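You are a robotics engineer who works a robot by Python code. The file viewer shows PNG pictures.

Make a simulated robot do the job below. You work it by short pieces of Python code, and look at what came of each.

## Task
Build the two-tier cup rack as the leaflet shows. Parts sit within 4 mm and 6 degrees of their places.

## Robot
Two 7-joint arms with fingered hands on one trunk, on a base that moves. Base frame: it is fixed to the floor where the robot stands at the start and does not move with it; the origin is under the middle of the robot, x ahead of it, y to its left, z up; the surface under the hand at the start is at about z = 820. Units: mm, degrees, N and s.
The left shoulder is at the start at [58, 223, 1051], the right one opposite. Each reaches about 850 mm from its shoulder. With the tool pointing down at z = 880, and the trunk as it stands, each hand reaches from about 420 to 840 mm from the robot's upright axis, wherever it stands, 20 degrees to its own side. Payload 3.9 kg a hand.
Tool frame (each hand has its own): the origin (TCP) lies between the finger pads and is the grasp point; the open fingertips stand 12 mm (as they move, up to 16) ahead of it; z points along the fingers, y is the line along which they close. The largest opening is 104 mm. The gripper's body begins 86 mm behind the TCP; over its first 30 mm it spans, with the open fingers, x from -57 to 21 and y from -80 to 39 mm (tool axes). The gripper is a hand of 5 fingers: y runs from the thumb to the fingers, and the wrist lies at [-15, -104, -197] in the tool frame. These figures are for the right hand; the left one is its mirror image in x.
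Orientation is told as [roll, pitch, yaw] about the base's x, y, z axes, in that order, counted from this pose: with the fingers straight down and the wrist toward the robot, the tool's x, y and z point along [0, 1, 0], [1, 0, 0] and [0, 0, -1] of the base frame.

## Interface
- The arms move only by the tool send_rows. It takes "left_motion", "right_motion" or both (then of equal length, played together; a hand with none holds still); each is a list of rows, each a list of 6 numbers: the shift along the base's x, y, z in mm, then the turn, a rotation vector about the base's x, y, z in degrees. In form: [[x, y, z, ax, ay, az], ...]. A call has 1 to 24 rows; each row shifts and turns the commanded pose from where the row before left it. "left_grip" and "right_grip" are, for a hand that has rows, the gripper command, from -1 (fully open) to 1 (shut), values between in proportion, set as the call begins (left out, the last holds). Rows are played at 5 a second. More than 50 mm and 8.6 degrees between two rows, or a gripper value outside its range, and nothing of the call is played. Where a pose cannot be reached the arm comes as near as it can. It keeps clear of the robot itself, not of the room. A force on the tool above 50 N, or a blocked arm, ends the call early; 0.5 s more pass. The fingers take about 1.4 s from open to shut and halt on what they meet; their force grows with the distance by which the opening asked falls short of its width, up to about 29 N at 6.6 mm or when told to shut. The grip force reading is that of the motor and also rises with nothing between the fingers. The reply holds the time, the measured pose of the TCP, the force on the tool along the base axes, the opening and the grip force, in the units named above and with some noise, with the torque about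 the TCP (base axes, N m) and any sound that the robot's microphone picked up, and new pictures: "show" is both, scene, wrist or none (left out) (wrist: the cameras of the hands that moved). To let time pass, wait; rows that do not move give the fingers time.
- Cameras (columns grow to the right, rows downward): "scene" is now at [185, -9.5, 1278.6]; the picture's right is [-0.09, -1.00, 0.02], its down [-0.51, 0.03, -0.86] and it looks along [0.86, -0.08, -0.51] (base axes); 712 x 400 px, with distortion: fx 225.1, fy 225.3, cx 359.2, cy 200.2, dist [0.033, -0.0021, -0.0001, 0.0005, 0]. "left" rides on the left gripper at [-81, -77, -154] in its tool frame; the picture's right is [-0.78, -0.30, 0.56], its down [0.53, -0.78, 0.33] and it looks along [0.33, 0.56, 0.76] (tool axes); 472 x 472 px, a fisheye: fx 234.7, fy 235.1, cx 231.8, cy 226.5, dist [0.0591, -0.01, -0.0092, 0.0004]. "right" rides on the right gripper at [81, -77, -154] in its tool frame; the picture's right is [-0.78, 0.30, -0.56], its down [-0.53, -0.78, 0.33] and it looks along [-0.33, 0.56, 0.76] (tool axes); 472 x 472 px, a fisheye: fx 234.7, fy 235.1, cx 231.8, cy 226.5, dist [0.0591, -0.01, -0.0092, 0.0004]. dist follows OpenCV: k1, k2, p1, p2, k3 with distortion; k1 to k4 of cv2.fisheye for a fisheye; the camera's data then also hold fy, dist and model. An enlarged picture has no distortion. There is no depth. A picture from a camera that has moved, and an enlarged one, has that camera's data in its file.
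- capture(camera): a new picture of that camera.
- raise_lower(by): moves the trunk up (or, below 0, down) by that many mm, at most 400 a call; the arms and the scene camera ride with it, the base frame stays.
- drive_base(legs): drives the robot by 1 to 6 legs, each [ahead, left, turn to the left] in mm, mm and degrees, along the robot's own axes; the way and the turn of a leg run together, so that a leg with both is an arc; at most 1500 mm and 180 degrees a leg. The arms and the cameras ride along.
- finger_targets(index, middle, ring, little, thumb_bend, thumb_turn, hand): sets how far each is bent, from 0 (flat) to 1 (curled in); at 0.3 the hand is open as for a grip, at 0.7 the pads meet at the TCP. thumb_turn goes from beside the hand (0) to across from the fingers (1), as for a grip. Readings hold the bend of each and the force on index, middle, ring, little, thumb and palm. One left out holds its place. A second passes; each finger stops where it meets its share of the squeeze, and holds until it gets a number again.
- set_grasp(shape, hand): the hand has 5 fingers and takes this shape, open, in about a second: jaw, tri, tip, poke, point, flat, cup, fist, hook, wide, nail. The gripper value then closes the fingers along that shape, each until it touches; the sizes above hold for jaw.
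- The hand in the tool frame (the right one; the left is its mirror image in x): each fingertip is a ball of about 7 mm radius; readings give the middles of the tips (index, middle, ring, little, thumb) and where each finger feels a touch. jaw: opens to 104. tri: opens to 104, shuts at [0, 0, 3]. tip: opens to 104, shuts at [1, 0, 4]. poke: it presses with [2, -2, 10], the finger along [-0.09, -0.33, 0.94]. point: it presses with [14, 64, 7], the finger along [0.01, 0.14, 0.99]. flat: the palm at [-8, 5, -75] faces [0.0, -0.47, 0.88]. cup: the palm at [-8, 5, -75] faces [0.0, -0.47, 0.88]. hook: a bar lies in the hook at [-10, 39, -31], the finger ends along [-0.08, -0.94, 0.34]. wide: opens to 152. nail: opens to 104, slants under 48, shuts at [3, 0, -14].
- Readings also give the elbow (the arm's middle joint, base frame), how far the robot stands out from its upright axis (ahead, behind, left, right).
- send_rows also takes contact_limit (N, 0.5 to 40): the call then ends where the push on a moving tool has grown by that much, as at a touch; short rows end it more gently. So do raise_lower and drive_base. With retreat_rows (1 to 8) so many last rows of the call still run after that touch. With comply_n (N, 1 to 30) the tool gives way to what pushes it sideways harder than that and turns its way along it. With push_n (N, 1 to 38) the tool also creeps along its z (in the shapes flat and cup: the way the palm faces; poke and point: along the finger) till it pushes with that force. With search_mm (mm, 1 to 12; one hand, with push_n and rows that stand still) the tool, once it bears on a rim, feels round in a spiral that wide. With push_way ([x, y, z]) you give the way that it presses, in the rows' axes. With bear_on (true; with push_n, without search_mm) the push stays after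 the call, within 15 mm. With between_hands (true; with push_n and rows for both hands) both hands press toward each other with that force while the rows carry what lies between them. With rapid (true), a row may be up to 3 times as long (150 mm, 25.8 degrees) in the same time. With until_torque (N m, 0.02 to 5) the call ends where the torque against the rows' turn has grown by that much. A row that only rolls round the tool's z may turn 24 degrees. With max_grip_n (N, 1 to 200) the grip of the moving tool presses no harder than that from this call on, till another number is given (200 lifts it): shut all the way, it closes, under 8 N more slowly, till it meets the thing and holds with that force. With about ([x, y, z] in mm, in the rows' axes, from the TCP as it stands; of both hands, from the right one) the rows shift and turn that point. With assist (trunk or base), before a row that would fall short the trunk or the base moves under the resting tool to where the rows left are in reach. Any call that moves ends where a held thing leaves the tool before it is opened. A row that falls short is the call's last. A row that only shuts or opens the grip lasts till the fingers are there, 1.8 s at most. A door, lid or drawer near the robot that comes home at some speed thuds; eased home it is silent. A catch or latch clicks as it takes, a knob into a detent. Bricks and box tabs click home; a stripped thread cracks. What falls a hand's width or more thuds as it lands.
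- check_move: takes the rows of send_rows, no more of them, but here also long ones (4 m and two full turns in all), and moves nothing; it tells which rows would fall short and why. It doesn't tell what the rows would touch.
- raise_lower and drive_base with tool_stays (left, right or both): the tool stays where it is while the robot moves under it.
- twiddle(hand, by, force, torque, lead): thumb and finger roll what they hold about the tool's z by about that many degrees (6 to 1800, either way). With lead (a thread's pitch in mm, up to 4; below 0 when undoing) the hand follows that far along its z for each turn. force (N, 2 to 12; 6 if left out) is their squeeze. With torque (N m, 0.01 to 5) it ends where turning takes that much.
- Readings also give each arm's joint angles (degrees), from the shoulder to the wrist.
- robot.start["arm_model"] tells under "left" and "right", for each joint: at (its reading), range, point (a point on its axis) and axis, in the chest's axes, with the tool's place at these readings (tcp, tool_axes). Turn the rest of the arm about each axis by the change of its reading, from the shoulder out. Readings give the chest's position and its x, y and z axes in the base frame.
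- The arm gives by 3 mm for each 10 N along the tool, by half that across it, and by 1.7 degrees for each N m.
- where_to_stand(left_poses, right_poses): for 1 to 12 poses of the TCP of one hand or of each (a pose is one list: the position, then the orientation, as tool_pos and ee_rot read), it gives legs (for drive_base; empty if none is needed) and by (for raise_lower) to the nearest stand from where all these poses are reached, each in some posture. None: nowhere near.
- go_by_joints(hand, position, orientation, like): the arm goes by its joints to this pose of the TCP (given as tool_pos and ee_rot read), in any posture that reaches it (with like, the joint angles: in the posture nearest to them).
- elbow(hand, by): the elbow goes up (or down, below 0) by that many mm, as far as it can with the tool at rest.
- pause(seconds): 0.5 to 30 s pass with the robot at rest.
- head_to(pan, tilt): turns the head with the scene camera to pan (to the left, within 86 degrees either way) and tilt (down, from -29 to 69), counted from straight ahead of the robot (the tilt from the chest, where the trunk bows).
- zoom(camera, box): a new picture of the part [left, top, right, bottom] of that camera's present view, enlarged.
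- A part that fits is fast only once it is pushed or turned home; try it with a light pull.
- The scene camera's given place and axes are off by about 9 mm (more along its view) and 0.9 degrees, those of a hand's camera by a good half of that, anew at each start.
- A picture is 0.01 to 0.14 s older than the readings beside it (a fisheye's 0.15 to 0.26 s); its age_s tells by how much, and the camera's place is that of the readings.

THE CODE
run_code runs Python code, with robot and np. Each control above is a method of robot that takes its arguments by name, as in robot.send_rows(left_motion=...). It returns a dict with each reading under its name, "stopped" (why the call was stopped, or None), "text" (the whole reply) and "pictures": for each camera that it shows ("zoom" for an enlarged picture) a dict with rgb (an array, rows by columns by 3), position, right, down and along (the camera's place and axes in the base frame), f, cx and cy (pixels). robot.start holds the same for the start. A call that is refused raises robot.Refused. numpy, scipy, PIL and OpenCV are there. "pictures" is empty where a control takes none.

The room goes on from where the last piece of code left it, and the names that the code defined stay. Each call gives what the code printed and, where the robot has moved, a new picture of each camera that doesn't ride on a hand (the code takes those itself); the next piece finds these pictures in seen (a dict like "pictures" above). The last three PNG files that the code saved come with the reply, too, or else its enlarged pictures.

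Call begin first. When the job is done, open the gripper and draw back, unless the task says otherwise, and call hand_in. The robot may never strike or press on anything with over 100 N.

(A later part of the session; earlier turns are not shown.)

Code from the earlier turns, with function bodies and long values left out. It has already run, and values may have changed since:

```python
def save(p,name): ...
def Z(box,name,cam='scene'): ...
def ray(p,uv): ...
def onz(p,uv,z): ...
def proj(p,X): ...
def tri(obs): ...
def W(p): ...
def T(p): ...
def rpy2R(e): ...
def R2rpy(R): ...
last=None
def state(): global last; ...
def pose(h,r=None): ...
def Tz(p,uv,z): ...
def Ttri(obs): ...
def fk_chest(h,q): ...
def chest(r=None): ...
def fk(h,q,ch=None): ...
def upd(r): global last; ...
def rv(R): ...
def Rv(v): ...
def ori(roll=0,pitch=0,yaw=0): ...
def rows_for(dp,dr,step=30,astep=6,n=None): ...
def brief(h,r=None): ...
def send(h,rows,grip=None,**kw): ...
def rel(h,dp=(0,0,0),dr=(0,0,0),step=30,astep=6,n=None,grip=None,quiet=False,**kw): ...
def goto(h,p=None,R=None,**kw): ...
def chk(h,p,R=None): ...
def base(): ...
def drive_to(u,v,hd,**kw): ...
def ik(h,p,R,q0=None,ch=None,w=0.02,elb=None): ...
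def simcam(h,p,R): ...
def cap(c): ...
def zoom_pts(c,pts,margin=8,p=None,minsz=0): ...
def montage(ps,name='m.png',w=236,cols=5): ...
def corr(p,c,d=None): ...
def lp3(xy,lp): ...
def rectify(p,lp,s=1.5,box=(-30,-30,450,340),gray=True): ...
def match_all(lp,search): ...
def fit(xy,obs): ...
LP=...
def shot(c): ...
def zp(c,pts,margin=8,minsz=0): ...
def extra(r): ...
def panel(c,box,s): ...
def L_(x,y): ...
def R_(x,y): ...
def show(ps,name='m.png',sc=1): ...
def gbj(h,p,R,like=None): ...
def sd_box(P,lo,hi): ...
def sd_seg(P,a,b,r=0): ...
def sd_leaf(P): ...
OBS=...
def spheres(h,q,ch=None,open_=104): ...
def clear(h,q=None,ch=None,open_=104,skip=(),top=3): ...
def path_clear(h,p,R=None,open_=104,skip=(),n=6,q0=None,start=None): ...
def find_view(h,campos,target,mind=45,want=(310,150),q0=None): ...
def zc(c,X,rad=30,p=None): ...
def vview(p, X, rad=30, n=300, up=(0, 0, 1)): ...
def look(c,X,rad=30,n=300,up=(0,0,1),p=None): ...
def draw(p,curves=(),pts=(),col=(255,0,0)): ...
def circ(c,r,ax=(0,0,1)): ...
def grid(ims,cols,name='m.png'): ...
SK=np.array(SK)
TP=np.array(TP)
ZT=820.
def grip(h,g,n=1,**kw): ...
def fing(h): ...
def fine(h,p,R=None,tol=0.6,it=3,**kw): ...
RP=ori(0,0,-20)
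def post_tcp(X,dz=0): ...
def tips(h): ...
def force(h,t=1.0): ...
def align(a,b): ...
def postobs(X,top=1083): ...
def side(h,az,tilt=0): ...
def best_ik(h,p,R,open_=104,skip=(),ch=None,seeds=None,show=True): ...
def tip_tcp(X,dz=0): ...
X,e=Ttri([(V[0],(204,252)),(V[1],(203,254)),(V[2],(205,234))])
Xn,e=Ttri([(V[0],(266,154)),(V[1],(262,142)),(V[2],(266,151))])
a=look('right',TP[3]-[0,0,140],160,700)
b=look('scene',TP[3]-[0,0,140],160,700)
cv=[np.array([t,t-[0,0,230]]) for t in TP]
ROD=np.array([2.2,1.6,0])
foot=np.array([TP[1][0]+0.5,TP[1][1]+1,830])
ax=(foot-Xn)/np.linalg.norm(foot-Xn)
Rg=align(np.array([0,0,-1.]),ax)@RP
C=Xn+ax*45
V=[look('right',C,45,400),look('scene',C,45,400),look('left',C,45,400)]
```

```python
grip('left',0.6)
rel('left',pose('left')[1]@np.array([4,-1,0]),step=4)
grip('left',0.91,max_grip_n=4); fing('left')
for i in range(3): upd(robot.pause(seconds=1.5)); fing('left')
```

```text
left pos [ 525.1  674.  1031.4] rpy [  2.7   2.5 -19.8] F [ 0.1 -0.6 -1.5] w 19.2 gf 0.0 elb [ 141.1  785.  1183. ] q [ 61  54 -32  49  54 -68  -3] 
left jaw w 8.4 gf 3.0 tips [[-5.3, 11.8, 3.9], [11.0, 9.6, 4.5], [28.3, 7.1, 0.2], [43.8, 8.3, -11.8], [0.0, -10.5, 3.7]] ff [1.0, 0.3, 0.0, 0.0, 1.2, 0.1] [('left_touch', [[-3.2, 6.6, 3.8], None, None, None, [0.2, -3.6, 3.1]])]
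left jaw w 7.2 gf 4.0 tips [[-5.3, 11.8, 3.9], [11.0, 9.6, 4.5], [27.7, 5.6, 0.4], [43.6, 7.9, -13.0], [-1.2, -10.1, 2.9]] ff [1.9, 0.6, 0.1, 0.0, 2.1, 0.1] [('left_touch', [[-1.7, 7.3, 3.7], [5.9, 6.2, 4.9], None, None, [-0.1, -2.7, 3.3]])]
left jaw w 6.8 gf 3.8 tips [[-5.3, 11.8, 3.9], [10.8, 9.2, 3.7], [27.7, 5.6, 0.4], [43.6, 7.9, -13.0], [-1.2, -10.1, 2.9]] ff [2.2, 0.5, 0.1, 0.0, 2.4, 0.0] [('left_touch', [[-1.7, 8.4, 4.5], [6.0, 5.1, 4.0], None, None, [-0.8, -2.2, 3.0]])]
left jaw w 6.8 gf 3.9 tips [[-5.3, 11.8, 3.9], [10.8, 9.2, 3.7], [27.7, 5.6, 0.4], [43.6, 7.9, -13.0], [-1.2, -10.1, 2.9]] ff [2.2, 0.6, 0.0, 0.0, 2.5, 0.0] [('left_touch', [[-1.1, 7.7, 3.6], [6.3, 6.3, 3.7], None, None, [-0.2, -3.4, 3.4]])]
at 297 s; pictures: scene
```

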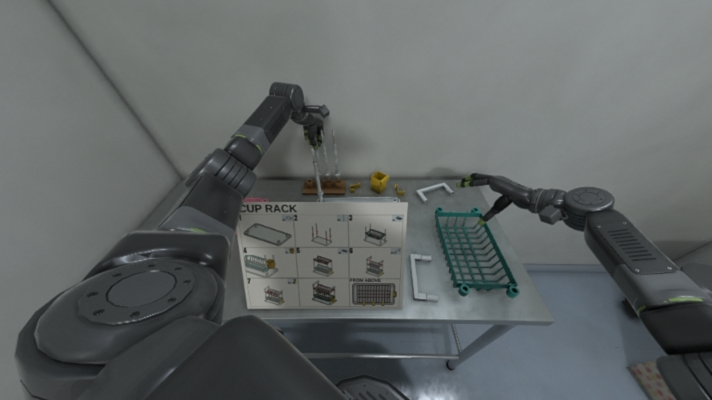

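```python
ROD=np.array([1.5,2.6,0])
goto('left',np.array([TP[1][0],TP[1][1],1045])-RP@ROD,RP,step=4,astep=1); fing('left')
C=np.array([TP[1][0],TP[1][1],900.])
a0=look('right',C,35,400)
for i in range(3): upd(robot.pause(seconds=2)); fing('left')
a1=look('right',C,35,400)
grid([a0,a1,look('right',C+[0,0,160],40,400)],3)
```

```text
left pos [ 516.   684.2 1043.3] rpy [  0.4  -0.2 -20. ] F [ 0.4  0.7 -0.6] w 6.8 gf 4.2 elb [ 130.4  810.5 1182.9] q [ 57  58 -30  55  58 -66  -2] 
left jaw w 6.8 gf 4.2 tips [[-5.3, 11.8, 3.9], [11.3, 9.8, 4.0], [27.7, 5.6, 0.4], [43.6, 7.9, -13.0], [-1.2, -10.1, 2.9]] ff [2.2, 0.4, 0.2, 0.0, 2.4, 0.0] [('left_touch', [[-1.5, 8.0, 3.9], [6.4, 5.6, 4.5], None, None, [-0.3, -2.6, 2.9]])]
left jaw w 7.2 gf 3.9 tips [[-6.0, 10.5, 4.0], [11.0, 9.2, 3.9], [27.7, 5.6, 0.4], [42.9, 6.9, -12.5], [-0.3, -10.1, 2.0]] ff [2.3, 0.9, 0.0, 0.0, 2.9, 0.0] [('left_touch', [[-2.3, 7.6, 4.6], [6.5, 5.5, 3.2], None, None, [-0.2, -2.9, 1.5]])]
left jaw w 5.5 gf 3.0 tips [[-6.0, 10.5, 4.0], [11.3, 9.2, 2.6], [27.7, 5.6, 0.4], [42.9, 6.9, -12.5], [-0.3, -9.5, 2.4]] ff [2.0, 1.2, 0.0, 0.0, 2.8, 0.0] [('left_touch', [[-3.1, 7.7, 3.3], [5.5, 6.5, 3.6], None, None, [-0.3, -3.3, 2.9]])]
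left jaw w 5.9 gf 3.2 tips [[-6.0, 10.5, 4.0], [10.6, 8.7, 3.8], [27.7, 5.6, 0.4], [42.9, 6.9, -12.5], [-1.2, -9.8, 2.6]] ff [2.3, 1.3, 0.0, 0.0, 2.3, 0.1] [('left_touch', [[-2.1, 6.6, 3.9], [5.9, 4.7, 4.2], None, None, [0.3, -3.3, 2.1]])]
at 305 s; pictures: scene, m.png
```

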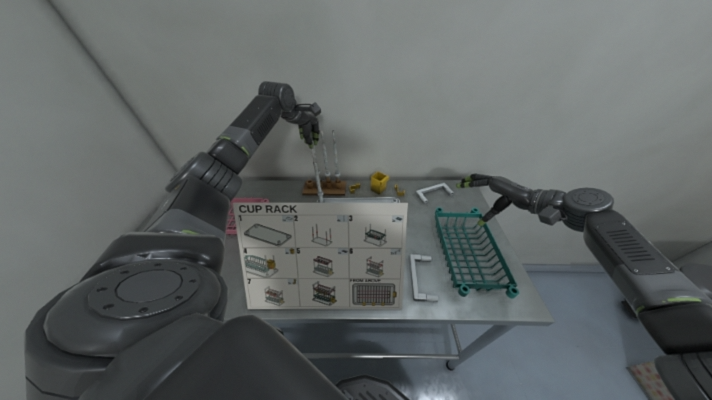

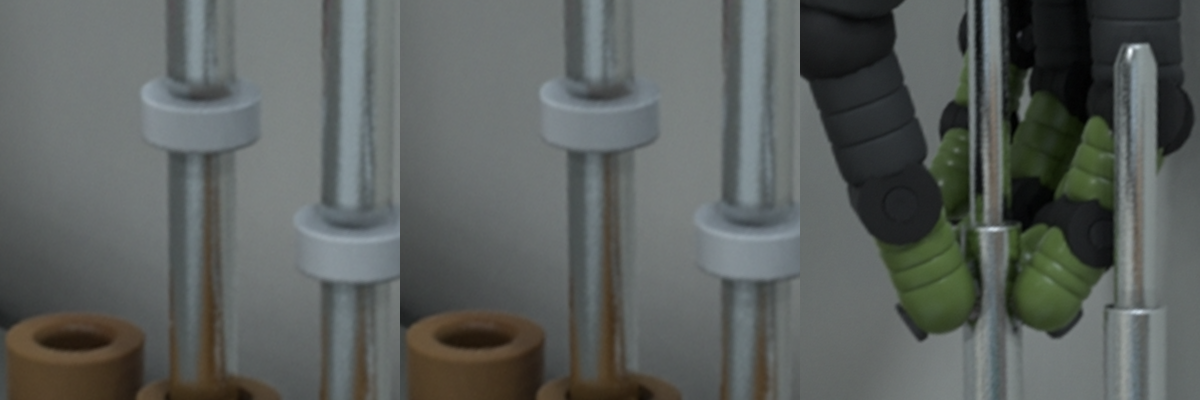

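```python
OBS.pop('post1')
rel('left',[0,0,45],step=6); fing('left')
C=np.array([TP[1][0],TP[1][1],890.]); 
V=[look('right',C,40,400),look('scene',C,40,400)]
grid([draw(v,[np.array([C-[0,0,40],C+[0,0,100]])]) for v in V],2)
print(best_ik('left',[SK[0][0],SK[0][1],1022],RP,10,seeds=[last['left_joint angles']]))
```

```text
left pos [ 516.8  685.4 1088.2] rpy [  0.4  -0.1 -20. ] F [ 0.2  0.7 -0.3] w 5.4 gf 3.7 elb [ 139.3  808.8 1199.6] q [ 62  58 -30  55  57 -72  -2] 
left jaw w 5.4 gf 3.7 tips [[-6.0, 10.5, 4.0], [10.6, 8.7, 3.8], [27.7, 5.6, 0.4], [42.9, 6.9, -12.5], [-1.2, -9.8, 2.6]] ff [2.5, 1.2, 0.0, 0.0, 2.4, 0.0] [('left_touch', [[-2.0, 6.9, 3.8], [6.7, 4.5, 3.2], None, None, [-0.1, -4.1, 2.8]])]
    ([(52, 'leaf', 'flange'), (79, 'sBL', 'knuck')], [46, 96, -59, 119, 59, -51, 52], [28.0, 951.0, 1287.0])
[([(52, 'leaf', 'flange'), (79, 'sBL', 'knuck')], [46, 96, -59, 119, 59, -51, 52], [28.0, 951.0, 1287.0])]
at 307 s; pictures: scene, m.png
```

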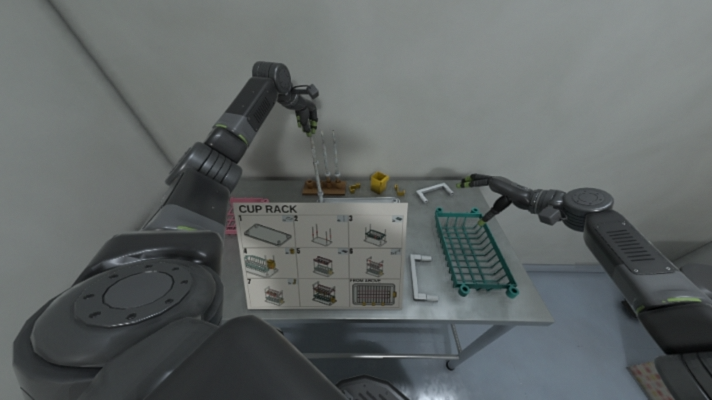

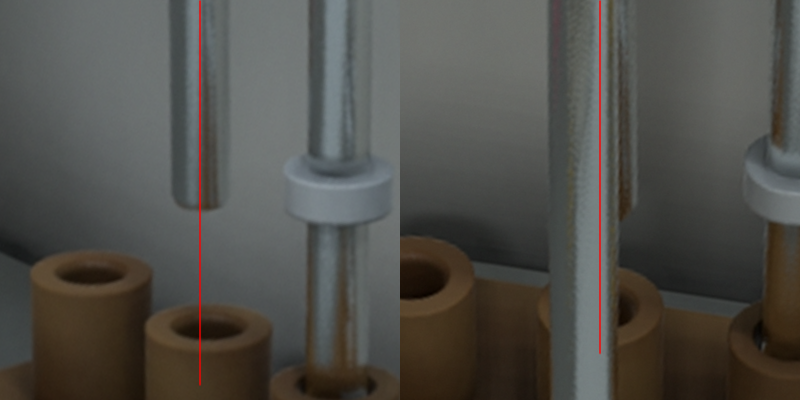

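```python
p,R=pose('left'); b_t=R.T@(np.array([TP[1][0]-0.5,TP[1][1]-1,889.5])-p); print(b_t)
goto('left',[505,725,1120],RP,step=12,quiet=True)
goto('left',[320,720,1120],RP,step=18,quiet=True)
k_=SK[0]+[-1,-0.5,2]
goto('left',k_+[0,0,12]-RP@b_t,RP,step=12); state(); fing('left')
B=k_+[0,0,5]
V=[look('right',B,30,400),look('left',B,30,400,up=(1,0,0.3))]
grid(V,2)
```

```text
[ -1.5   2.8 198.7]
left pos [ 287.9  661.1 1061.3] rpy [ -0.2  -0.3 -20.3] F [ 0.8 -0.7 -0.7] w 4.4 gf 0.7 elb [  18.   949.8 1325. ] q [ 29 102 -39 120  66 -50  51] 
left jaw w 3.7 gf 1.0 tips [[-6.3, 10.4, 3.8], [10.6, 8.7, 3.8], [27.7, 5.6, 0.4], [42.9, 6.9, -12.5], [-0.9, -11.0, 3.8]] ff [0.9, 0.8, 0.1, 0.1, 0.8, 0.1] [('left_touch', [[-2.0, 7.0, 4.5], [5.6, 4.4, 4.0], None, None, [0.0, -4.6, 2.9]])]
at 315 s; pictures: scene, m.png
```

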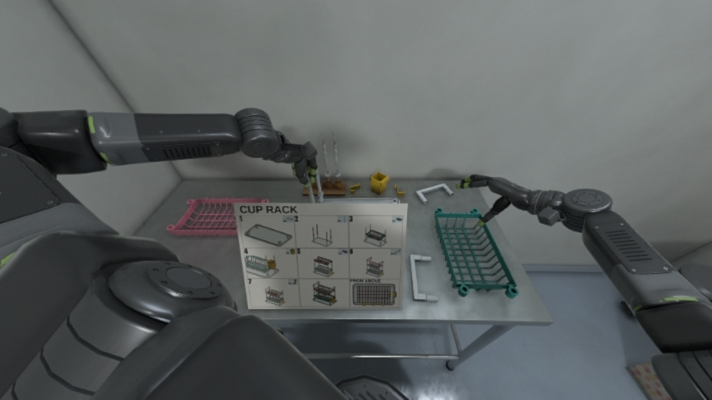

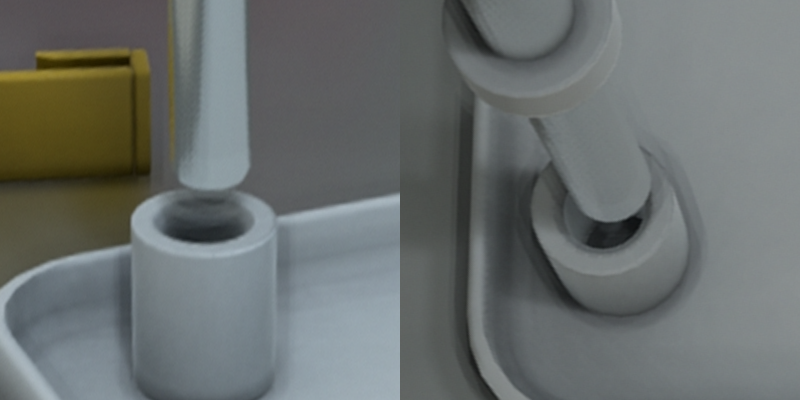

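```python
b_,e=Ttri([(V[0],(212,177)),(V[1],(212,187))]); k_,e2=Ttri([(V[0],(204,220)),(V[1],(202,208))]); print(b_,e,k_,e2)
d=k_-b_
rows=rows_for(np.array([d[0],d[1],-2]),np.zeros(3),n=2)+rows_for(np.array([0,0,d[2]+2-22]),np.zeros(3),n=10)
send('left',rows,contact_limit=3); brief('left'); fing('left')
V=[look('right',B+[0,0,15],45,400),look('left',B+[0,0,15],45,400,up=(1,0,0.3)),look('right',k_+[0,0,190],45,400)]
grid([draw(v,[np.array([k_,k_+[0,0,250]])]) for v in V],3)
```

```text
[291.  657.6 860.8] [0.2, 0.2] [290.4 660.  852.5] [0.5, 0.5]
left pos [ 288.3  664.3 1030.8] rpy [ -0.3   0.3 -20.3] F [-0.3  0.1 -0.2] w 3.7 gf 0.2 elb [  22.6  949.8 1319.8] q [ 27 100 -42 119  61 -47  54] 
left jaw w 3.7 gf 0.2 tips [[-6.3, 10.4, 3.8], [10.6, 8.7, 3.8], [27.7, 5.6, 0.4], [42.9, 6.9, -12.5], [-0.9, -11.0, 3.8]] ff [0.9, 0.8, 0.1, 0.1, 0.8, 0.0] [('left_touch', [[-2.5, 6.6, 3.7], [6.0, 6.4, 4.6], None, None, [-0.4, -4.4, 2.6]])]
at 317 s; pictures: scene, m.png
```

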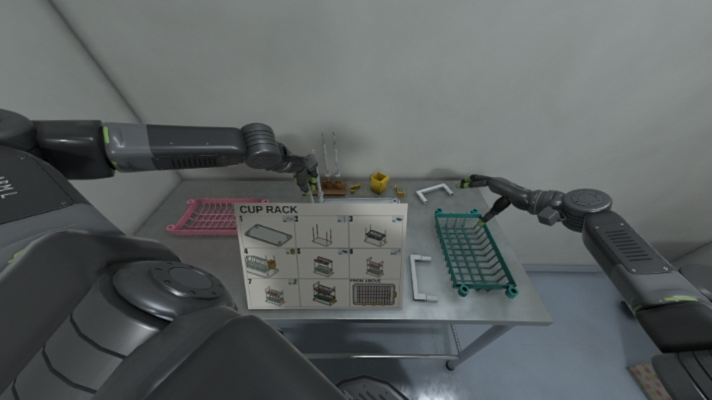

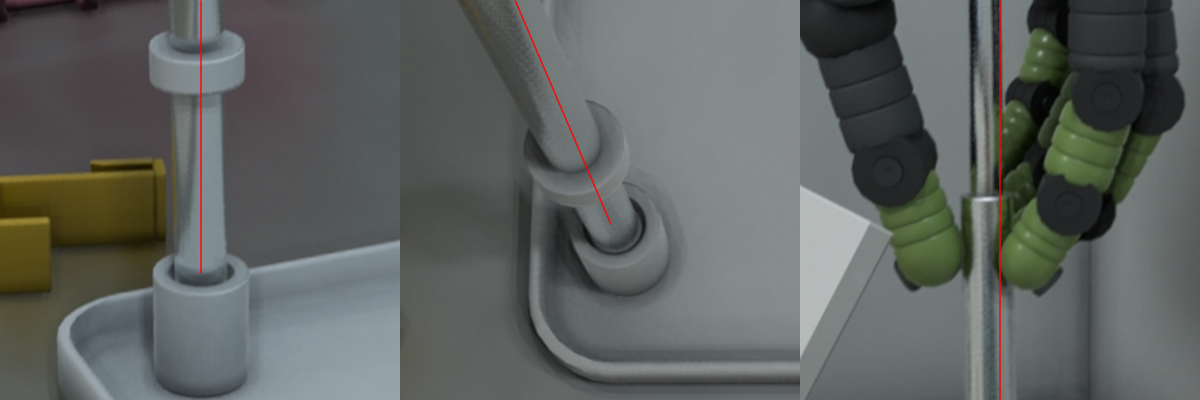

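```python
rel('left',[1.5,-2,-9],step=3,contact_limit=4); fing('left')
grip('left',0.4); rel('left',[0,0,90],step=20)
OBS['sFL']=postobs(SK[0])
def postviews(ks,cams=('right','scene'),z=1080,rad=30,n=300):
    return [look(c,[SK[k][0],SK[k][1],z],rad,n) for c in cams for k in ks]
V=postviews([0,1]); V2=postviews([0,1],('right',),875,40)
grid([draw(v,[np.array([SK[k],SK[k]+[0,0,235]]) for k in (0,1)]) for v in V+V2],6)
```

```text
left pos [ 288.5  663.4 1023. ] rpy [ -0.3   0.3 -20.2] F [-0.2  0.4  2.4] w 4.8 gf 3.0 elb [  29.6  947.7 1313.2] q [ 27  99 -42 119  59 -46  54] 
left jaw w 4.8 gf 3.0 tips [[-6.3, 10.4, 3.8], [10.6, 8.7, 3.8], [27.7, 5.6, 0.4], [42.9, 6.9, -12.5], [-0.1, -11.3, 3.4]] ff [1.0, 0.8, 0.0, 0.0, 1.4, 0.0] [('left_touch', [[-2.1, 6.9, 3.5], [6.2, 5.3, 3.8], None, None, [-0.7, -3.6, 3.1]])]
left pos [ 290.4  662.5 1112.8] rpy [ -0.3   0.4 -20.3] F [0.2 0.  0.2] w 30.0 gf 0.0 elb [  11.2  953.4 1332.4] q [ 32 103 -31 119  75 -57  44]
at 322 s; pictures: scene, m.png
```

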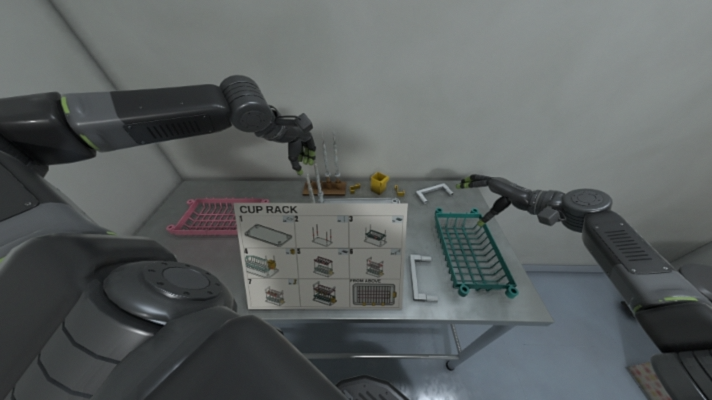

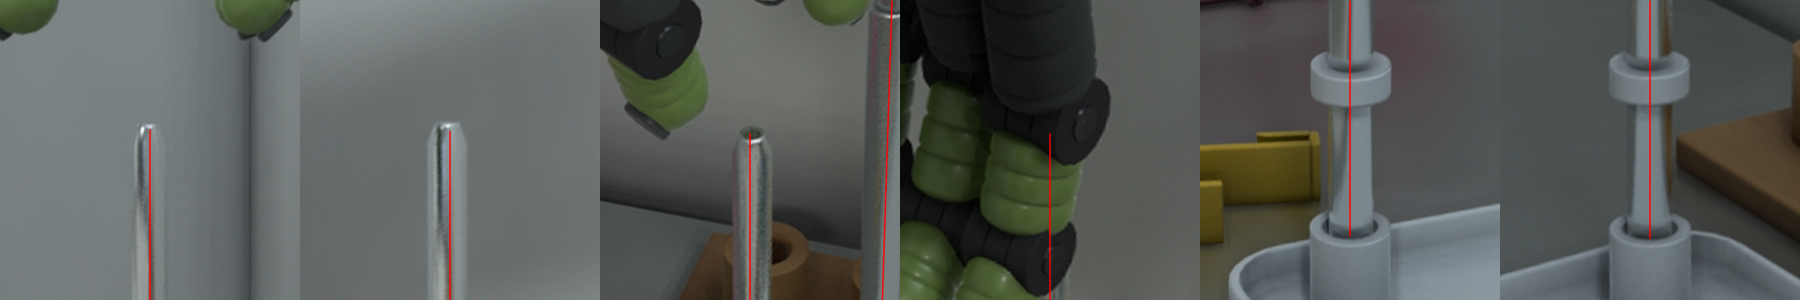

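```python
goto('left',[330,650,1140],RP,quiet=True); goto('left',[TP[2][0]-3,TP[2][1],1130],RP); state()
X=TP[2]
V=[look('right',X,20,300),look('scene',X,20,300),look('left',X,20,300)]
grid([draw(v,[],[X]) for v in V],3)
```

```text
left pos [ 514.9  645.3 1129.6] rpy [  0.   0. -20.] F [1.  0.1 0.5] w 30.0 gf 0.1 elb [ 152.3  774.6 1214.2] q [ 68  53 -28  55  50 -78   0]
at 325 s; pictures: scene, m.png
```

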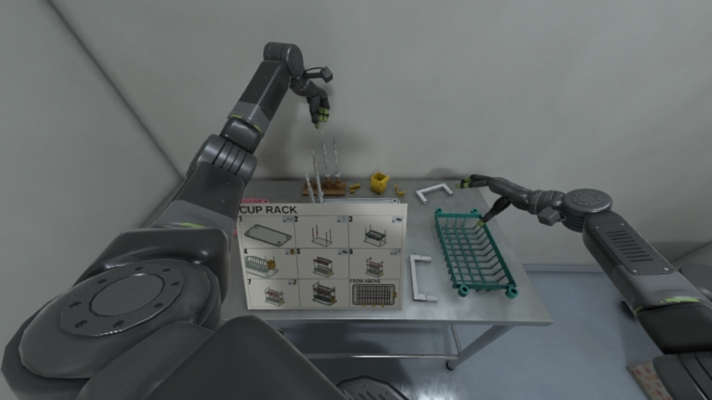

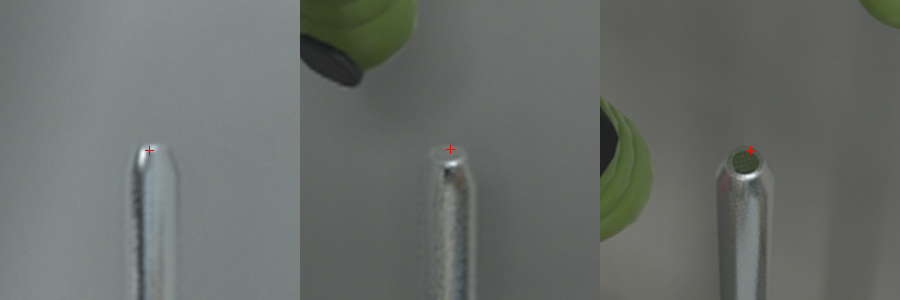

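```python
ROD=np.array([1.3,1.5,0])
def grab_post(X):
    fine('left',np.array([X[0],X[1],1031])-RP@ROD,RP,tol=1.0,it=2,step=8,contact_limit=3)
    grip('left',0.93,max_grip_n=4); fing('left')
    for i in range(2): upd(robot.pause(seconds=1.5)); fing('left')
grab_post(TP[2]+[-0.5,0.3,0])
```

```text
left pos [ 518.6  646.2 1031.1] rpy [  0.1   0.  -20. ] F [-0.   0.4 -0.1] w 30.0 gf 0.1 elb [ 136.1  783.5 1169.8] q [ 56  52 -26  54  52 -67   0] 
left jaw w 7.0 gf 3.4 tips [[-6.4, 10.3, 3.1], [10.8, 10.2, 4.0], [27.8, 6.1, 0.3], [43.1, 9.3, -11.7], [-0.7, -10.5, 3.2]] ff [1.5, 0.9, 0.0, 0.0, 2.4, 0.0] [('left_touch', [[-1.9, 5.7, 3.6], [6.1, 5.6, 4.0], None, None, [-0.6, -5.1, 3.3]])]
left jaw w 6.4 gf 4.3 tips [[-6.4, 10.3, 3.1], [10.8, 10.2, 4.0], [28.2, 4.9, -0.6], [43.9, 7.2, -12.8], [-0.7, -10.5, 3.2]] ff [1.5, 0.9, 0.1, 0.0, 2.5, 0.0] [('left_touch', [[-2.1, 6.0, 3.2], [6.1, 5.8, 3.8], None, None, [0.1, -2.9, 2.4]])]
left jaw w 6.4 gf 4.6 tips [[-6.4, 10.3, 3.1], [11.0, 9.9, 2.8], [28.2, 4.9, -0.6], [43.9, 7.2, -12.8], [-1.1, -10.5, 2.7]] ff [1.9, 0.6, 0.0, 0.1, 2.3, 0.0] [('left_touch', [[-2.7, 5.9, 4.3], [6.7, 5.5, 3.2], None, None, [0.3, -3.4, 3.4]])]
at 335 s; pictures: scene
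```

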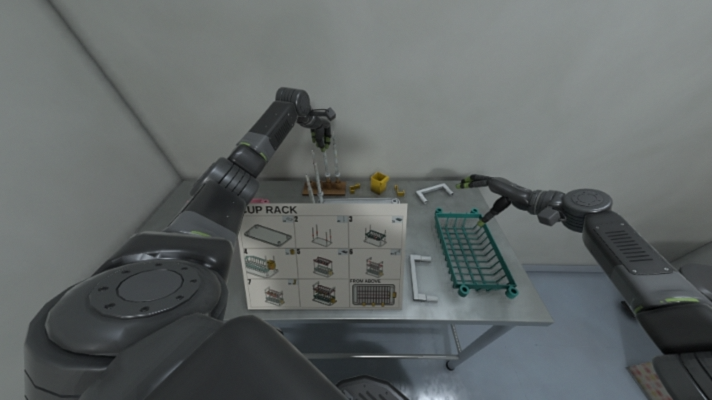

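```python
OBS.pop('post2')
rel('left',[0,0,45],step=6,quiet=True); rel('left',[0,0,45],step=12); fing('left')
b_t=np.array([0.5,2,199.])
goto('left',[468,628,1120],RP,step=12,quiet=True)
k_=SK[3]+[-1,-0.5,2]
q,e,d=path_clear('left',k_+[0,0,30]-RP@b_t,RP,10)
goto('left',[400,520,1120],RP,step=18,quiet=True)
goto('left',k_+[0,0,30]-RP@b_t,RP,step=18); print(clear('left',open_=10))
goto('left',k_+[0,0,10]-RP@b_t,RP,step=8); state(); fing('left')
B=k_+[0,0,5]
V=[look('right',B,30,400),look('left',B,30,400,up=(1,0,0.3))]
grid(V,2)
```

```text
left pos [ 519.8  643.7 1121.2] rpy [  0.1   0.  -20. ] F [-0.1 -0.9 -1.1] w 6.0 gf 3.9 elb [ 149.5  773.  1212. ] q [ 68  53 -29  54  51 -77   0] 
left jaw w 6.0 gf 3.9 tips [[-6.4, 10.3, 3.1], [10.3, 9.9, 4.1], [28.2, 4.9, -0.6], [43.9, 7.2, -12.8], [0.4, -10.0, 3.7]] ff [1.3, 1.0, 0.1, 0.0, 2.3, 0.0] [('left_touch', [[-1.6, 5.6, 4.1], [7.0, 6.4, 4.3], None, None, [0.6, -4.2, 2.4]])]
  plan left err 0.0 [(1, 'leaf', 'upper'), (51, 'post3', 'ring'), (58, 'sBL', 'ring')] q [ 57  35 -41 100  32 -99  50]
left pos [ 294.2  376.4 1082.4] rpy [  0.   0. -20.] F [-0.2 -0.8 -0.7] w 5.2 gf 4.7 elb [ 141.5  691.  1137.8] q [ 58  35 -42 100  34 -99  51] 
[(3, 'leaf', 'upper'), (94, 'sFL', 'upper'), (213, 'sBL', 'upper')]
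left pos [ 292.5  375.  1060. ] rpy [  0.   0. -20.] F [ 0.9 -0.4 -0.8] w 4.5 gf 4.1 elb [ 138.2  691.6 1125.1] q [ 55  36 -42 101  32 -97  51] 
left jaw w 4.5 gf 4.2 tips [[-6.4, 10.3, 3.1], [11.8, 9.9, 3.6], [28.2, 4.9, -0.6], [43.9, 7.2, -12.8], [-0.4, -9.1, 2.9]] ff [2.3, 1.3, 0.0, 0.1, 2.7, 0.1] [('left_touch', [[-1.9, 6.3, 3.8], [7.5, 6.0, 4.5], None, None, [0.8, -3.5, 2.6]])]
at 347 s; pictures: scene, m.png
```

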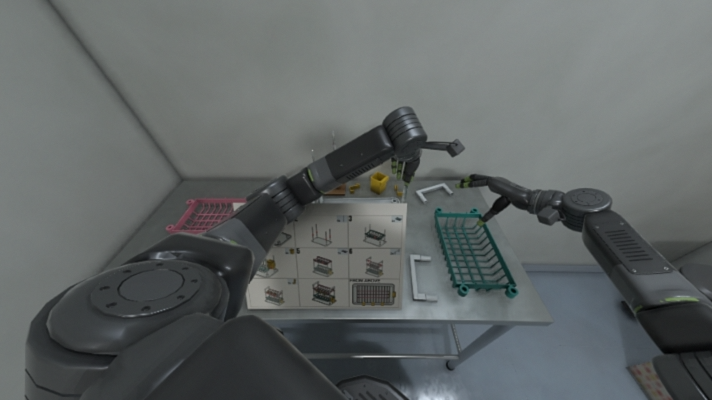

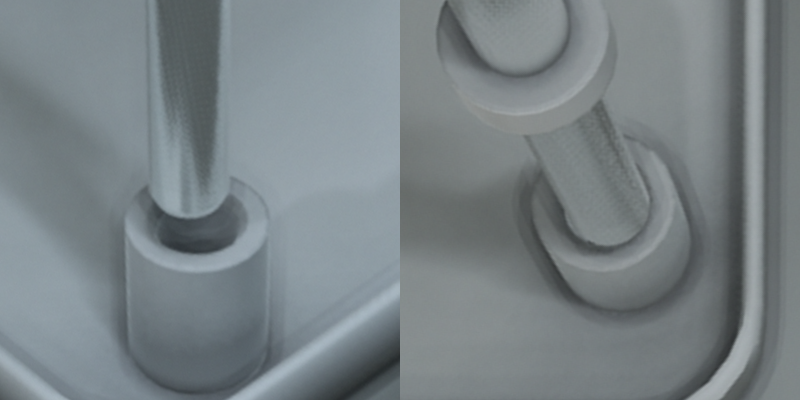

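```python
upd(robot.elbow(hand='left',by=100)); extra(last); brief('left'); print(clear('left',open_=10)); state(); fing('left')
V=[look('right',B,30,400),look('left',B,30,400,up=(1,0,0.3))]
LC=T(lp3(np.array([[-6,-2],[412,-2],[412,299],[-6,299],[-6,-2.]]),LP)); print(LC)
z=zp('scene',LC,10)
show(V+[draw(z,[LC])])
```

```text
left pos [ 292.7  374.9 1059.9] rpy [  0.   0. -20.] F [ 0.1 -0.6  0.2] w 4.5 gf 4.3 elb [ 166.8  727.3 1227.6] q [ 78  46 -76 101  48 -82  68] 
[(73, 'leaf', 'thumb2'), (135, 'sFL', 'fore'), (196, 'green', 'index')]
left jaw w 4.5 gf 3.8 tips [[-6.4, 10.3, 3.1], [11.8, 9.9, 3.6], [28.2, 4.9, -0.6], [43.9, 7.2, -12.8], [-0.4, -9.1, 2.9]] ff [2.2, 1.2, 0.1, 0.1, 2.8, 0.1] [('left_touch', [[-1.3, 5.5, 4.0], [7.6, 5.9, 3.6], None, None, [-0.1, -4.2, 3.5]])]
[[ 177.9  816.9 1085.7]
 [ 173.7  398.9 1085.3]
 [  24.1  400.6  824.2]
 [  28.3  818.6  824.6]
 [ 177.9  816.9 1085.7]]
at 349 s; pictures: scene, m.png
```

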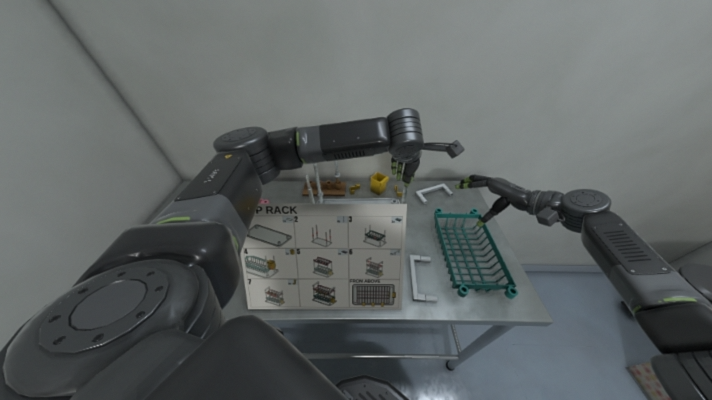

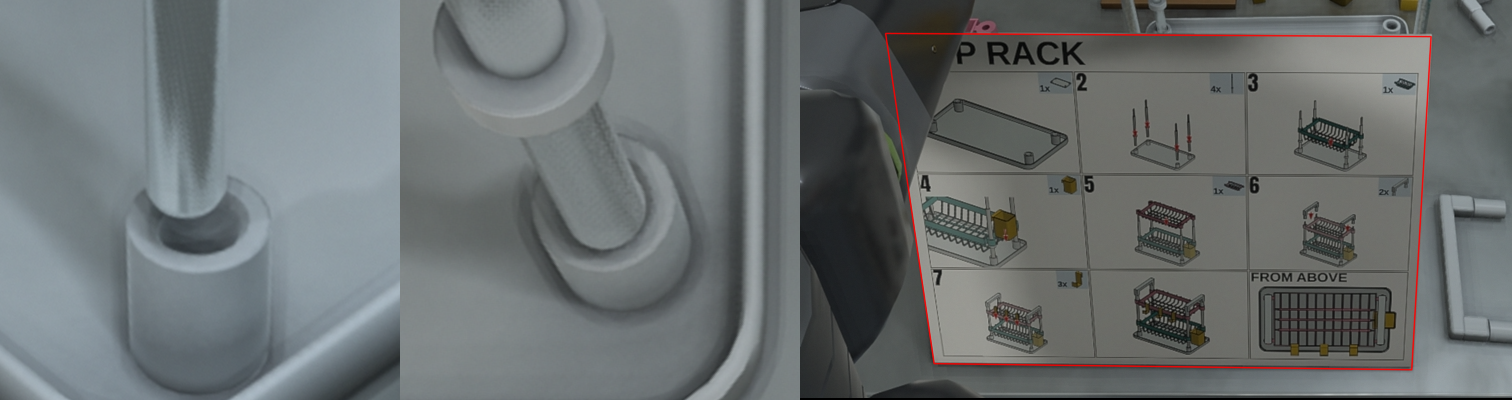

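```python
def sd_leaf(P):
    tri_=np.array([[22,ZT],[181,1088],[228,ZT]],float); Q=P[:,[0,2]]
    d=np.min([sd_seg(Q,tri_[i],tri_[(i+1)%3]) for i in range(3)],0)
    ins=np.all([np.cross(tri_[(i+1)%3]-tri_[i],Q-tri_[i])<0 for i in range(3)],0); d=np.where(ins,-d,d)
    e=np.maximum(396-P[:,1],P[:,1]-821)
    return np.hypot(np.maximum(d,0),np.maximum(e,0))+np.minimum(np.maximum(d,e),0)
OBS['leaf']=sd_leaf
def safe(h,p,R=None,mind=20,open_=104,skip=(),**kw):
    q,e,d=path_clear(h,p,R,open_,skip)
    if e>2 or d<mind: raise RuntimeError('unsafe plan')
    r=goto(h,p,R,**kw); c=clear(h,None,None,open_,skip,2)
    if c[0][0]<mind: print('  !! now',c)
    return r
b_,e=Ttri([(V[0],(187,194)),(V[1],(205,213))]); k_,e2=Ttri([(V[0],(198,221)),(V[1],(202,205))]); print(b_,e,k_,e2)
d=k_-b_
rows=rows_for(np.array([d[0],d[1],-2]),np.zeros(3),n=2)+rows_for(np.array([0,0,d[2]+2-29]),np.zeros(3),n=12)
send('left',rows,contact_limit=3); brief('left'); fing('left')
V=[look('right',B+[0,0,15],45,400),look('left',B+[0,0,15],45,400,up=(1,0,0.3)),look('right',k_+[0,0,190],45,400)]
grid([draw(v,[np.array([k_,k_+[0,0,250]])]) for v in V],3)
```

```text
[291.2 374.6 861.4] [0.2, 0.2] [295.1 376.4 852.3] [0.2, 0.2]
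left pos [ 295.2  377.8 1025.1] rpy [  0.   -0.1 -20.1] F [0.6 0.1 2.4] w 4.5 gf 3.8 elb [ 163.4  730.5 1209.9] q [ 74  46 -77 100  45 -78  69] 
left jaw w 4.5 gf 3.8 tips [[-6.4, 10.3, 3.1], [11.8, 9.9, 3.6], [28.2, 4.9, -0.6], [43.9, 7.2, -12.8], [-0.4, -9.1, 2.9]] ff [2.4, 1.4, 0.1, 0.0, 3.0, 0.0] [('left_touch', [[-2.5, 6.2, 3.5], [7.2, 6.5, 3.6], None, None, [0.6, -4.8, 2.6]])]
at 352 s; pictures: scene, m.png
```

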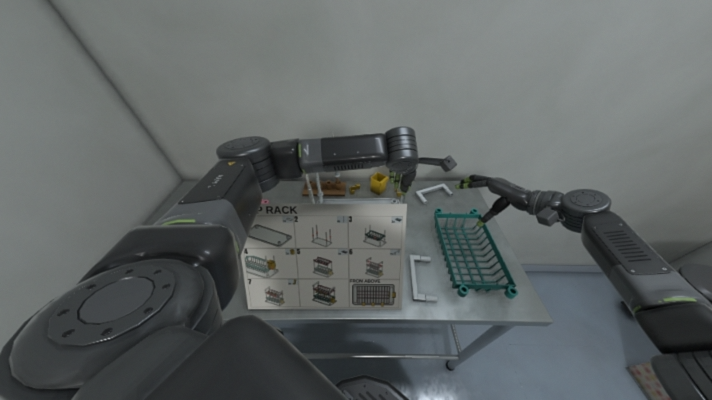

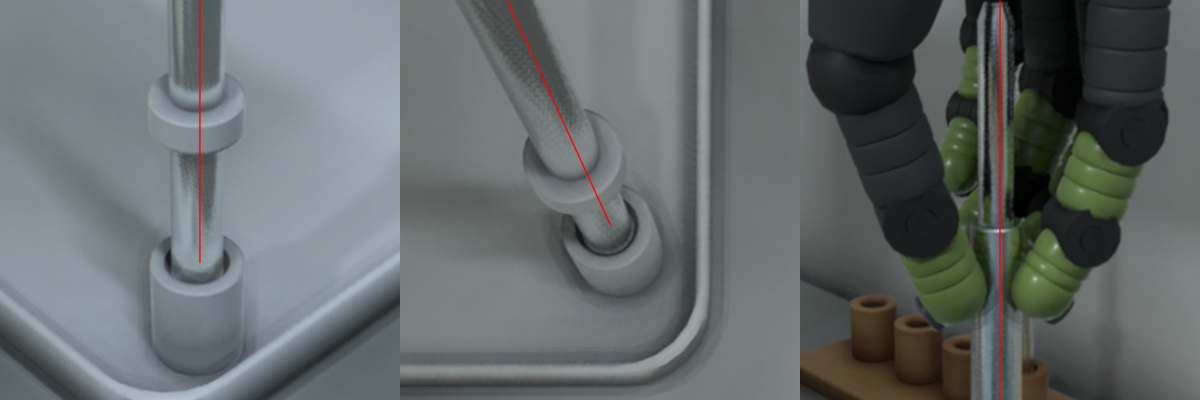

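```python
rel('left',[0,0,-2],step=2,quiet=True)
grip('left',0.4); rel('left',[0,0,105],step=20)
OBS['sFR']=postobs(SK[3])
safe('left',[TP[3][0]-1,TP[3][1],1130],RP,open_=30,mind=15); state()
X=TP[3]
V=[look('right',X,20,300),look('scene',X,20,300),look('left',X,20,300)]
grid([draw(v,[],[X]) for v in V],3)
```

```text
>> heard: snap
left pos [ 296.7  377.4 1124.3] rpy [ -0.1   0.  -19.5] F [-1.  -0.4 -0.2] w 31.0 gf 0.0 elb [ 170.7  721.8 1251.7] q [ 83  46 -72 100  53 -88  65] 
  plan left err 0.0 [(29, 'post3', 'ring'), (36, 'wall', 'knuck'), (48, 'sFR', 'thumb')] q [ 84  56 -65  52  69 -67   9]
left pos [ 520.   606.1 1130.2] rpy [ -0.3   0.1 -20.2] F [-0.6 -0.2  0.5] w 31.0 gf 0.0 elb [ 155.6  781.5 1261.7] q [ 84  56 -64  53  69 -68   9]
at 360 s; pictures: scene, m.png
```

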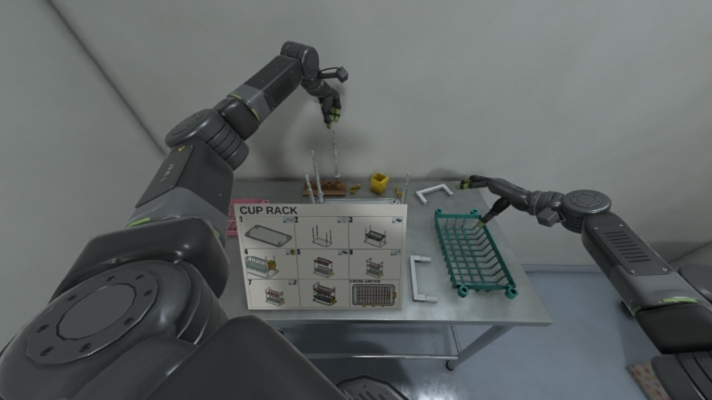

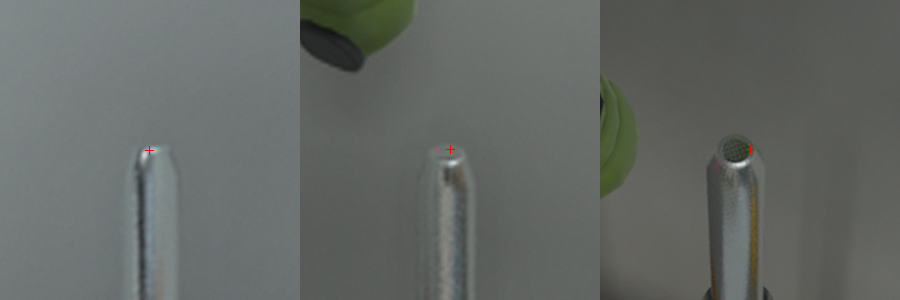

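```python
grab_post(TP[3]+[-0.3,1.0,0]); print(clear('left',open_=10,skip=('post3',)))
```

```text
left pos [ 519.1  605.  1030.5] rpy [  0.5   0.  -20.2] F [-0.2 -0.5 -0.4] w 31.0 gf 0.1 elb [ 149.3  788.9 1224.5] q [ 74  57 -67  54  70 -56  12] 
left jaw w 5.7 gf 3.2 tips [[-5.3, 12.1, 4.7], [11.9, 8.3, 4.0], [27.4, 4.8, 0.1], [42.1, 7.2, -11.6], [-0.2, -9.1, 2.7]] ff [1.6, 0.9, 0.0, 0.0, 2.6, 0.0] [('left_touch', [[-3.4, 8.3, 3.6], [6.2, 6.4, 4.0], None, None, [1.4, -2.8, 2.5]])]
left jaw w 5.3 gf 2.8 tips [[-5.3, 12.1, 4.7], [11.9, 8.3, 4.0], [27.4, 4.8, 0.1], [42.1, 7.2, -11.6], [-0.2, -9.1, 2.7]] ff [1.6, 0.9, 0.1, 0.0, 2.5, 0.1] [('left_touch', [[-3.2, 7.9, 3.6], [5.9, 6.2, 4.3], None, None, [0.6, -2.3, 3.4]])]
left jaw w 5.3 gf 2.8 tips [[-5.3, 12.1, 4.7], [11.9, 8.3, 4.0], [27.4, 4.8, 0.1], [42.1, 7.2, -11.6], [-0.2, -9.1, 2.7]] ff [1.5, 0.8, 0.0, 0.1, 2.6, 0.0] [('left_touch', [[-3.1, 8.0, 3.7], [5.8, 5.5, 4.3], None, None, [0.8, -3.2, 2.7]])]
[(43, 'wall', 'knuck'), (57, 'sBL', 'flange'), (79, 'leaf', 'upper')]
at 370 s; pictures: scene
```

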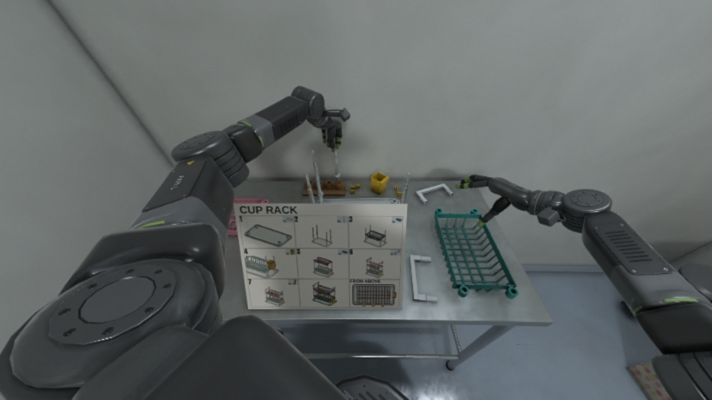

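```python
OBS.pop('post3')
rel('left',[0,0,45],step=6,quiet=True); rel('left',[0,0,45],step=12); fing('left')
b_t=np.array([0.5,1,199.])
k_=SK[2]+[-1,-0.5,2]
safe('left',[440,530,1115],RP,open_=10,step=15,quiet=True)
safe('left',k_+[0,0,35]-RP@b_t,RP,open_=10,step=18)
safe('left',k_+[0,0,10]-RP@b_t,RP,open_=10,step=8); state(); fing('left')
path_clear('left',k_+[0,0,-28]-RP@b_t,RP,10)
B=k_+[0,0,5]
V=[look('right',B,30,400),look('left',B,30,400,up=(1,0,0.3)),look('scene',B,30,400)]
grid(V,3)
```

```text
left pos [ 517.6  606.3 1121. ] rpy [  0.5   0.  -20.2] F [ 0.6 -0.1 -0.1] w 5.4 gf 2.9 elb [ 152.8  785.8 1264.6] q [ 85  57 -70  54  71 -65  11] 
left jaw w 5.4 gf 2.9 tips [[-5.3, 12.1, 4.7], [11.9, 8.3, 4.0], [27.4, 4.8, 0.1], [42.1, 7.2, -11.6], [-0.2, -9.1, 2.7]] ff [1.6, 1.0, 0.0, 0.0, 2.4, 0.1] [('left_touch', [[-2.2, 8.4, 4.4], [5.9, 5.8, 3.6], None, None, [1.3, -4.1, 3.1]])]
  plan left err 0.0 [(55, 'wall', 'knuck'), (90, 'sBL', 'thumb'), (112, 'leaf', 'upper')] q [ 83  60 -72  79  64 -70  34]
  plan left err 0.0 [(90, 'sFR', 'thumb2'), (96, 'leaf', 'upper'), (122, 'sBL', 'little')] q [ 82  39 -74  69  55 -71  45]
left pos [ 416.2  377.1 1084.1] rpy [ -0.1   0.1 -20. ] F [ 0.1  0.6 -0.1] w 5.4 gf 2.8 elb [ 170.4  687.1 1237.1] q [ 81  40 -72  70  53 -73  45] 
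  plan left err 0.0 [(81, 'leaf', 'upper'), (81, 'sFR', 'thumb2'), (121, 'sFL', 'fore')] q [ 79  39 -72  69  52 -70  46]
left pos [ 419.4  379.  1063. ] rpy [ -0.1   0.1 -20.1] F [ 0.6 -0.  -0.1] w 5.4 gf 2.9 elb [ 167.   686.5 1231.5] q [ 79  40 -73  70  53 -70  46] 
left jaw w 5.4 gf 2.9 tips [[-5.3, 12.1, 4.7], [11.9, 8.3, 4.0], [27.4, 4.8, 0.1], [42.1, 7.2, -11.6], [-0.2, -9.1, 2.7]] ff [1.6, 1.1, 0.1, 0.0, 2.5, 0.0] [('left_touch', [[-2.8, 8.0, 3.5], [5.7, 6.8, 3.6], None, None, [1.1, -2.9, 3.4]])]
  plan left err 0.0 [(64, 'sFR', 'flange'), (67, 'leaf', 'upper'), (104, 'sFL', 'fore')] q [ 76  39 -74  69  51 -66  48]
at 379 s; pictures: scene, m.png
```

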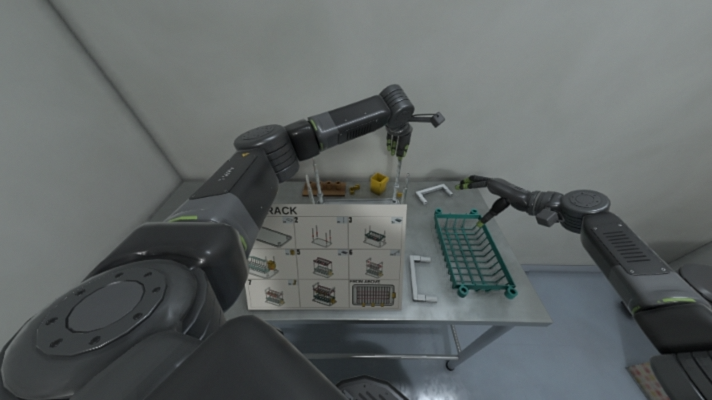

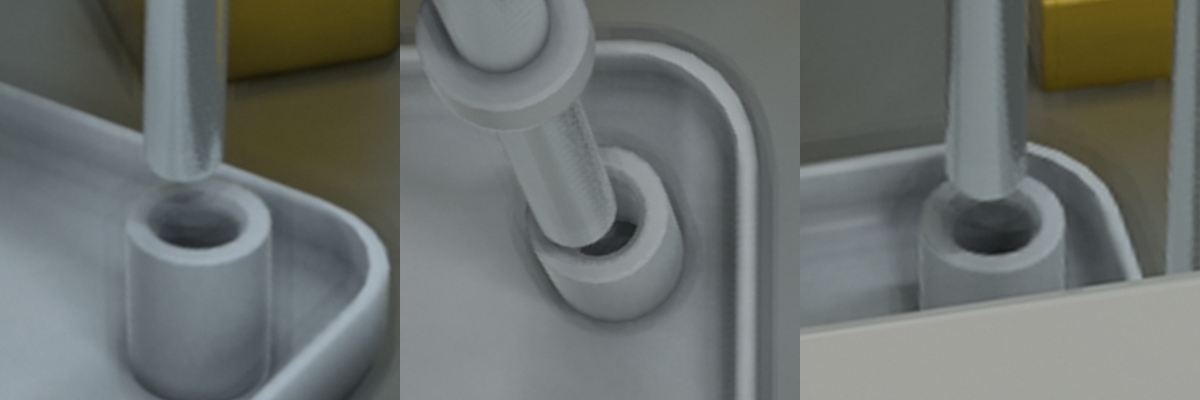

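```python
b_,e=Ttri([(V[0],(184,163)),(V[1],(180,212)),(V[2],(187,176))]); k_,e2=Ttri([(V[0],(198,223)),(V[1],(196,212)),(V[2],(192,222))]); print(b_,e,k_,e2)
d=k_-b_
rows=rows_for(np.array([d[0],d[1],-3]),np.zeros(3),n=2)+rows_for(np.array([0,0,d[2]+3-25]),np.zeros(3),n=12)
r=send('left',rows,contact_limit=3); brief('left'); fing('left')
if not r['stopped']:
    for i in range(4):
        r=rel('left',[0,0,-2.5],step=2.5)
        if 'snap' in r['text']: break
V=[look('right',B+[0,0,15],45,400),look('left',B+[0,0,15],45,400,up=(1,0,0.3)),look('right',k_+[0,0,190],45,400)]
grid([draw(v,[np.array([k_,k_+[0,0,250]])]) for v in V],3)
```

```text
[416.1 379.8 864.4] [0.9, 0.9, 0.9] [419.1 378.9 852.1] [0.6, 0.5, 0.3]
left pos [ 423.7  377.2 1024.8] rpy [ -0.1   0.1 -20.1] F [-0.4  0.9 -0.6] w 5.4 gf 3.4 elb [ 166.5  687.3 1216.7] q [ 76  39 -73  68  51 -66  47] 
left jaw w 5.4 gf 3.4 tips [[-5.3, 12.1, 4.7], [11.9, 8.3, 4.0], [27.4, 4.8, 0.1], [42.1, 7.2, -11.6], [-0.2, -9.1, 2.7]] ff [1.7, 1.0, 0.0, 0.1, 2.4, 0.1] [('left_touch', [[-3.4, 8.5, 4.0], [6.1, 6.2, 4.0], None, None, [0.2, -3.3, 3.3]])]
left pos [ 422.8  375.9 1024.4] rpy [ -0.2   0.  -20.1] F [0.2 0.  2.2] w 5.4 gf 3.1 elb [ 166.5  687.3 1216.7] q [ 76  39 -73  68  51 -65  47] 
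  >> heard: snap
left pos [ 421.8  376.3 1021.4] rpy [ -0.2   0.  -20. ] F [-0.  -0.1  4.3] w 3.7 gf 3.0 elb [ 168.2  685.4 1213.2] q [ 75  39 -73  68  50 -65  47]
at 383 s; pictures: scene, m.png
```

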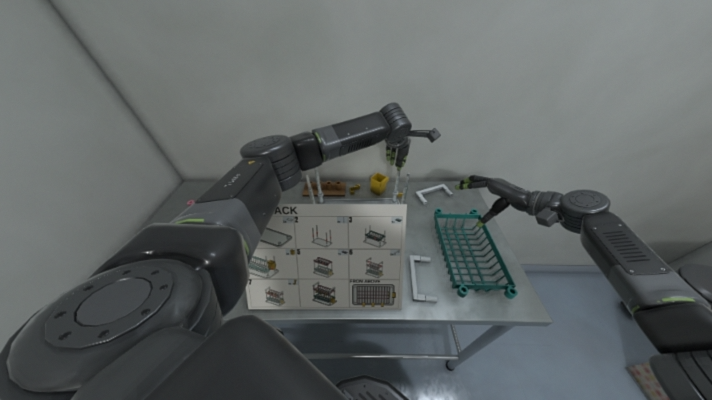

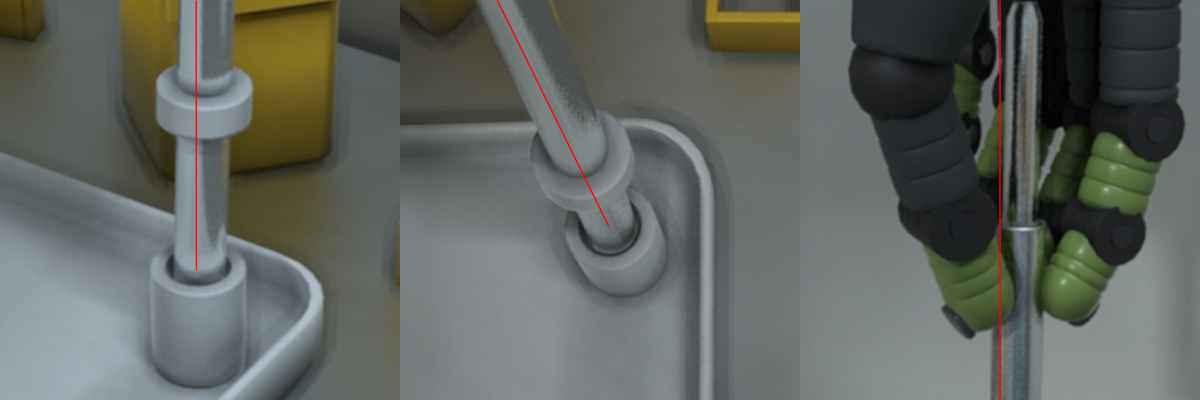

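```python
grip('left',0.4); rel('left',[0,0,110],step=20)
OBS['sBR']=postobs(SK[2])
safe('left',[330,500,1170],RP,open_=30); state()
V=postviews([0,1,2,3],('right','scene','left'),1075,25)
grid([draw(v,[np.array([SK[k%4],SK[k%4]+[0,0,235]])]) for k,v in enumerate(V)],4)
```

```text
left pos [ 423.8  377.7 1130.4] rpy [ -0.2   0.1 -20. ] F [-0.1 -0.  -0.1] w 31.4 gf 0.0 elb [ 171.5  680.7 1258. ] q [ 85  38 -69  68  55 -76  42] 
  plan left err 0.0 [(38, 'sBR', 'index'), (92, 'sFR', 'thumb'), (109, 'leaf', 'upper')] q [ 84  63 -64 103  62 -87  50]
left pos [ 328.3  500.7 1170.5] rpy [  0.2  -0.2 -20. ] F [-0.4  0.1 -1.3] w 31.4 gf 0.0 elb [ 138.4  818.1 1269.5] q [ 84  64 -65 104  62 -86  51]
at 389 s; pictures: scene, m.png
```

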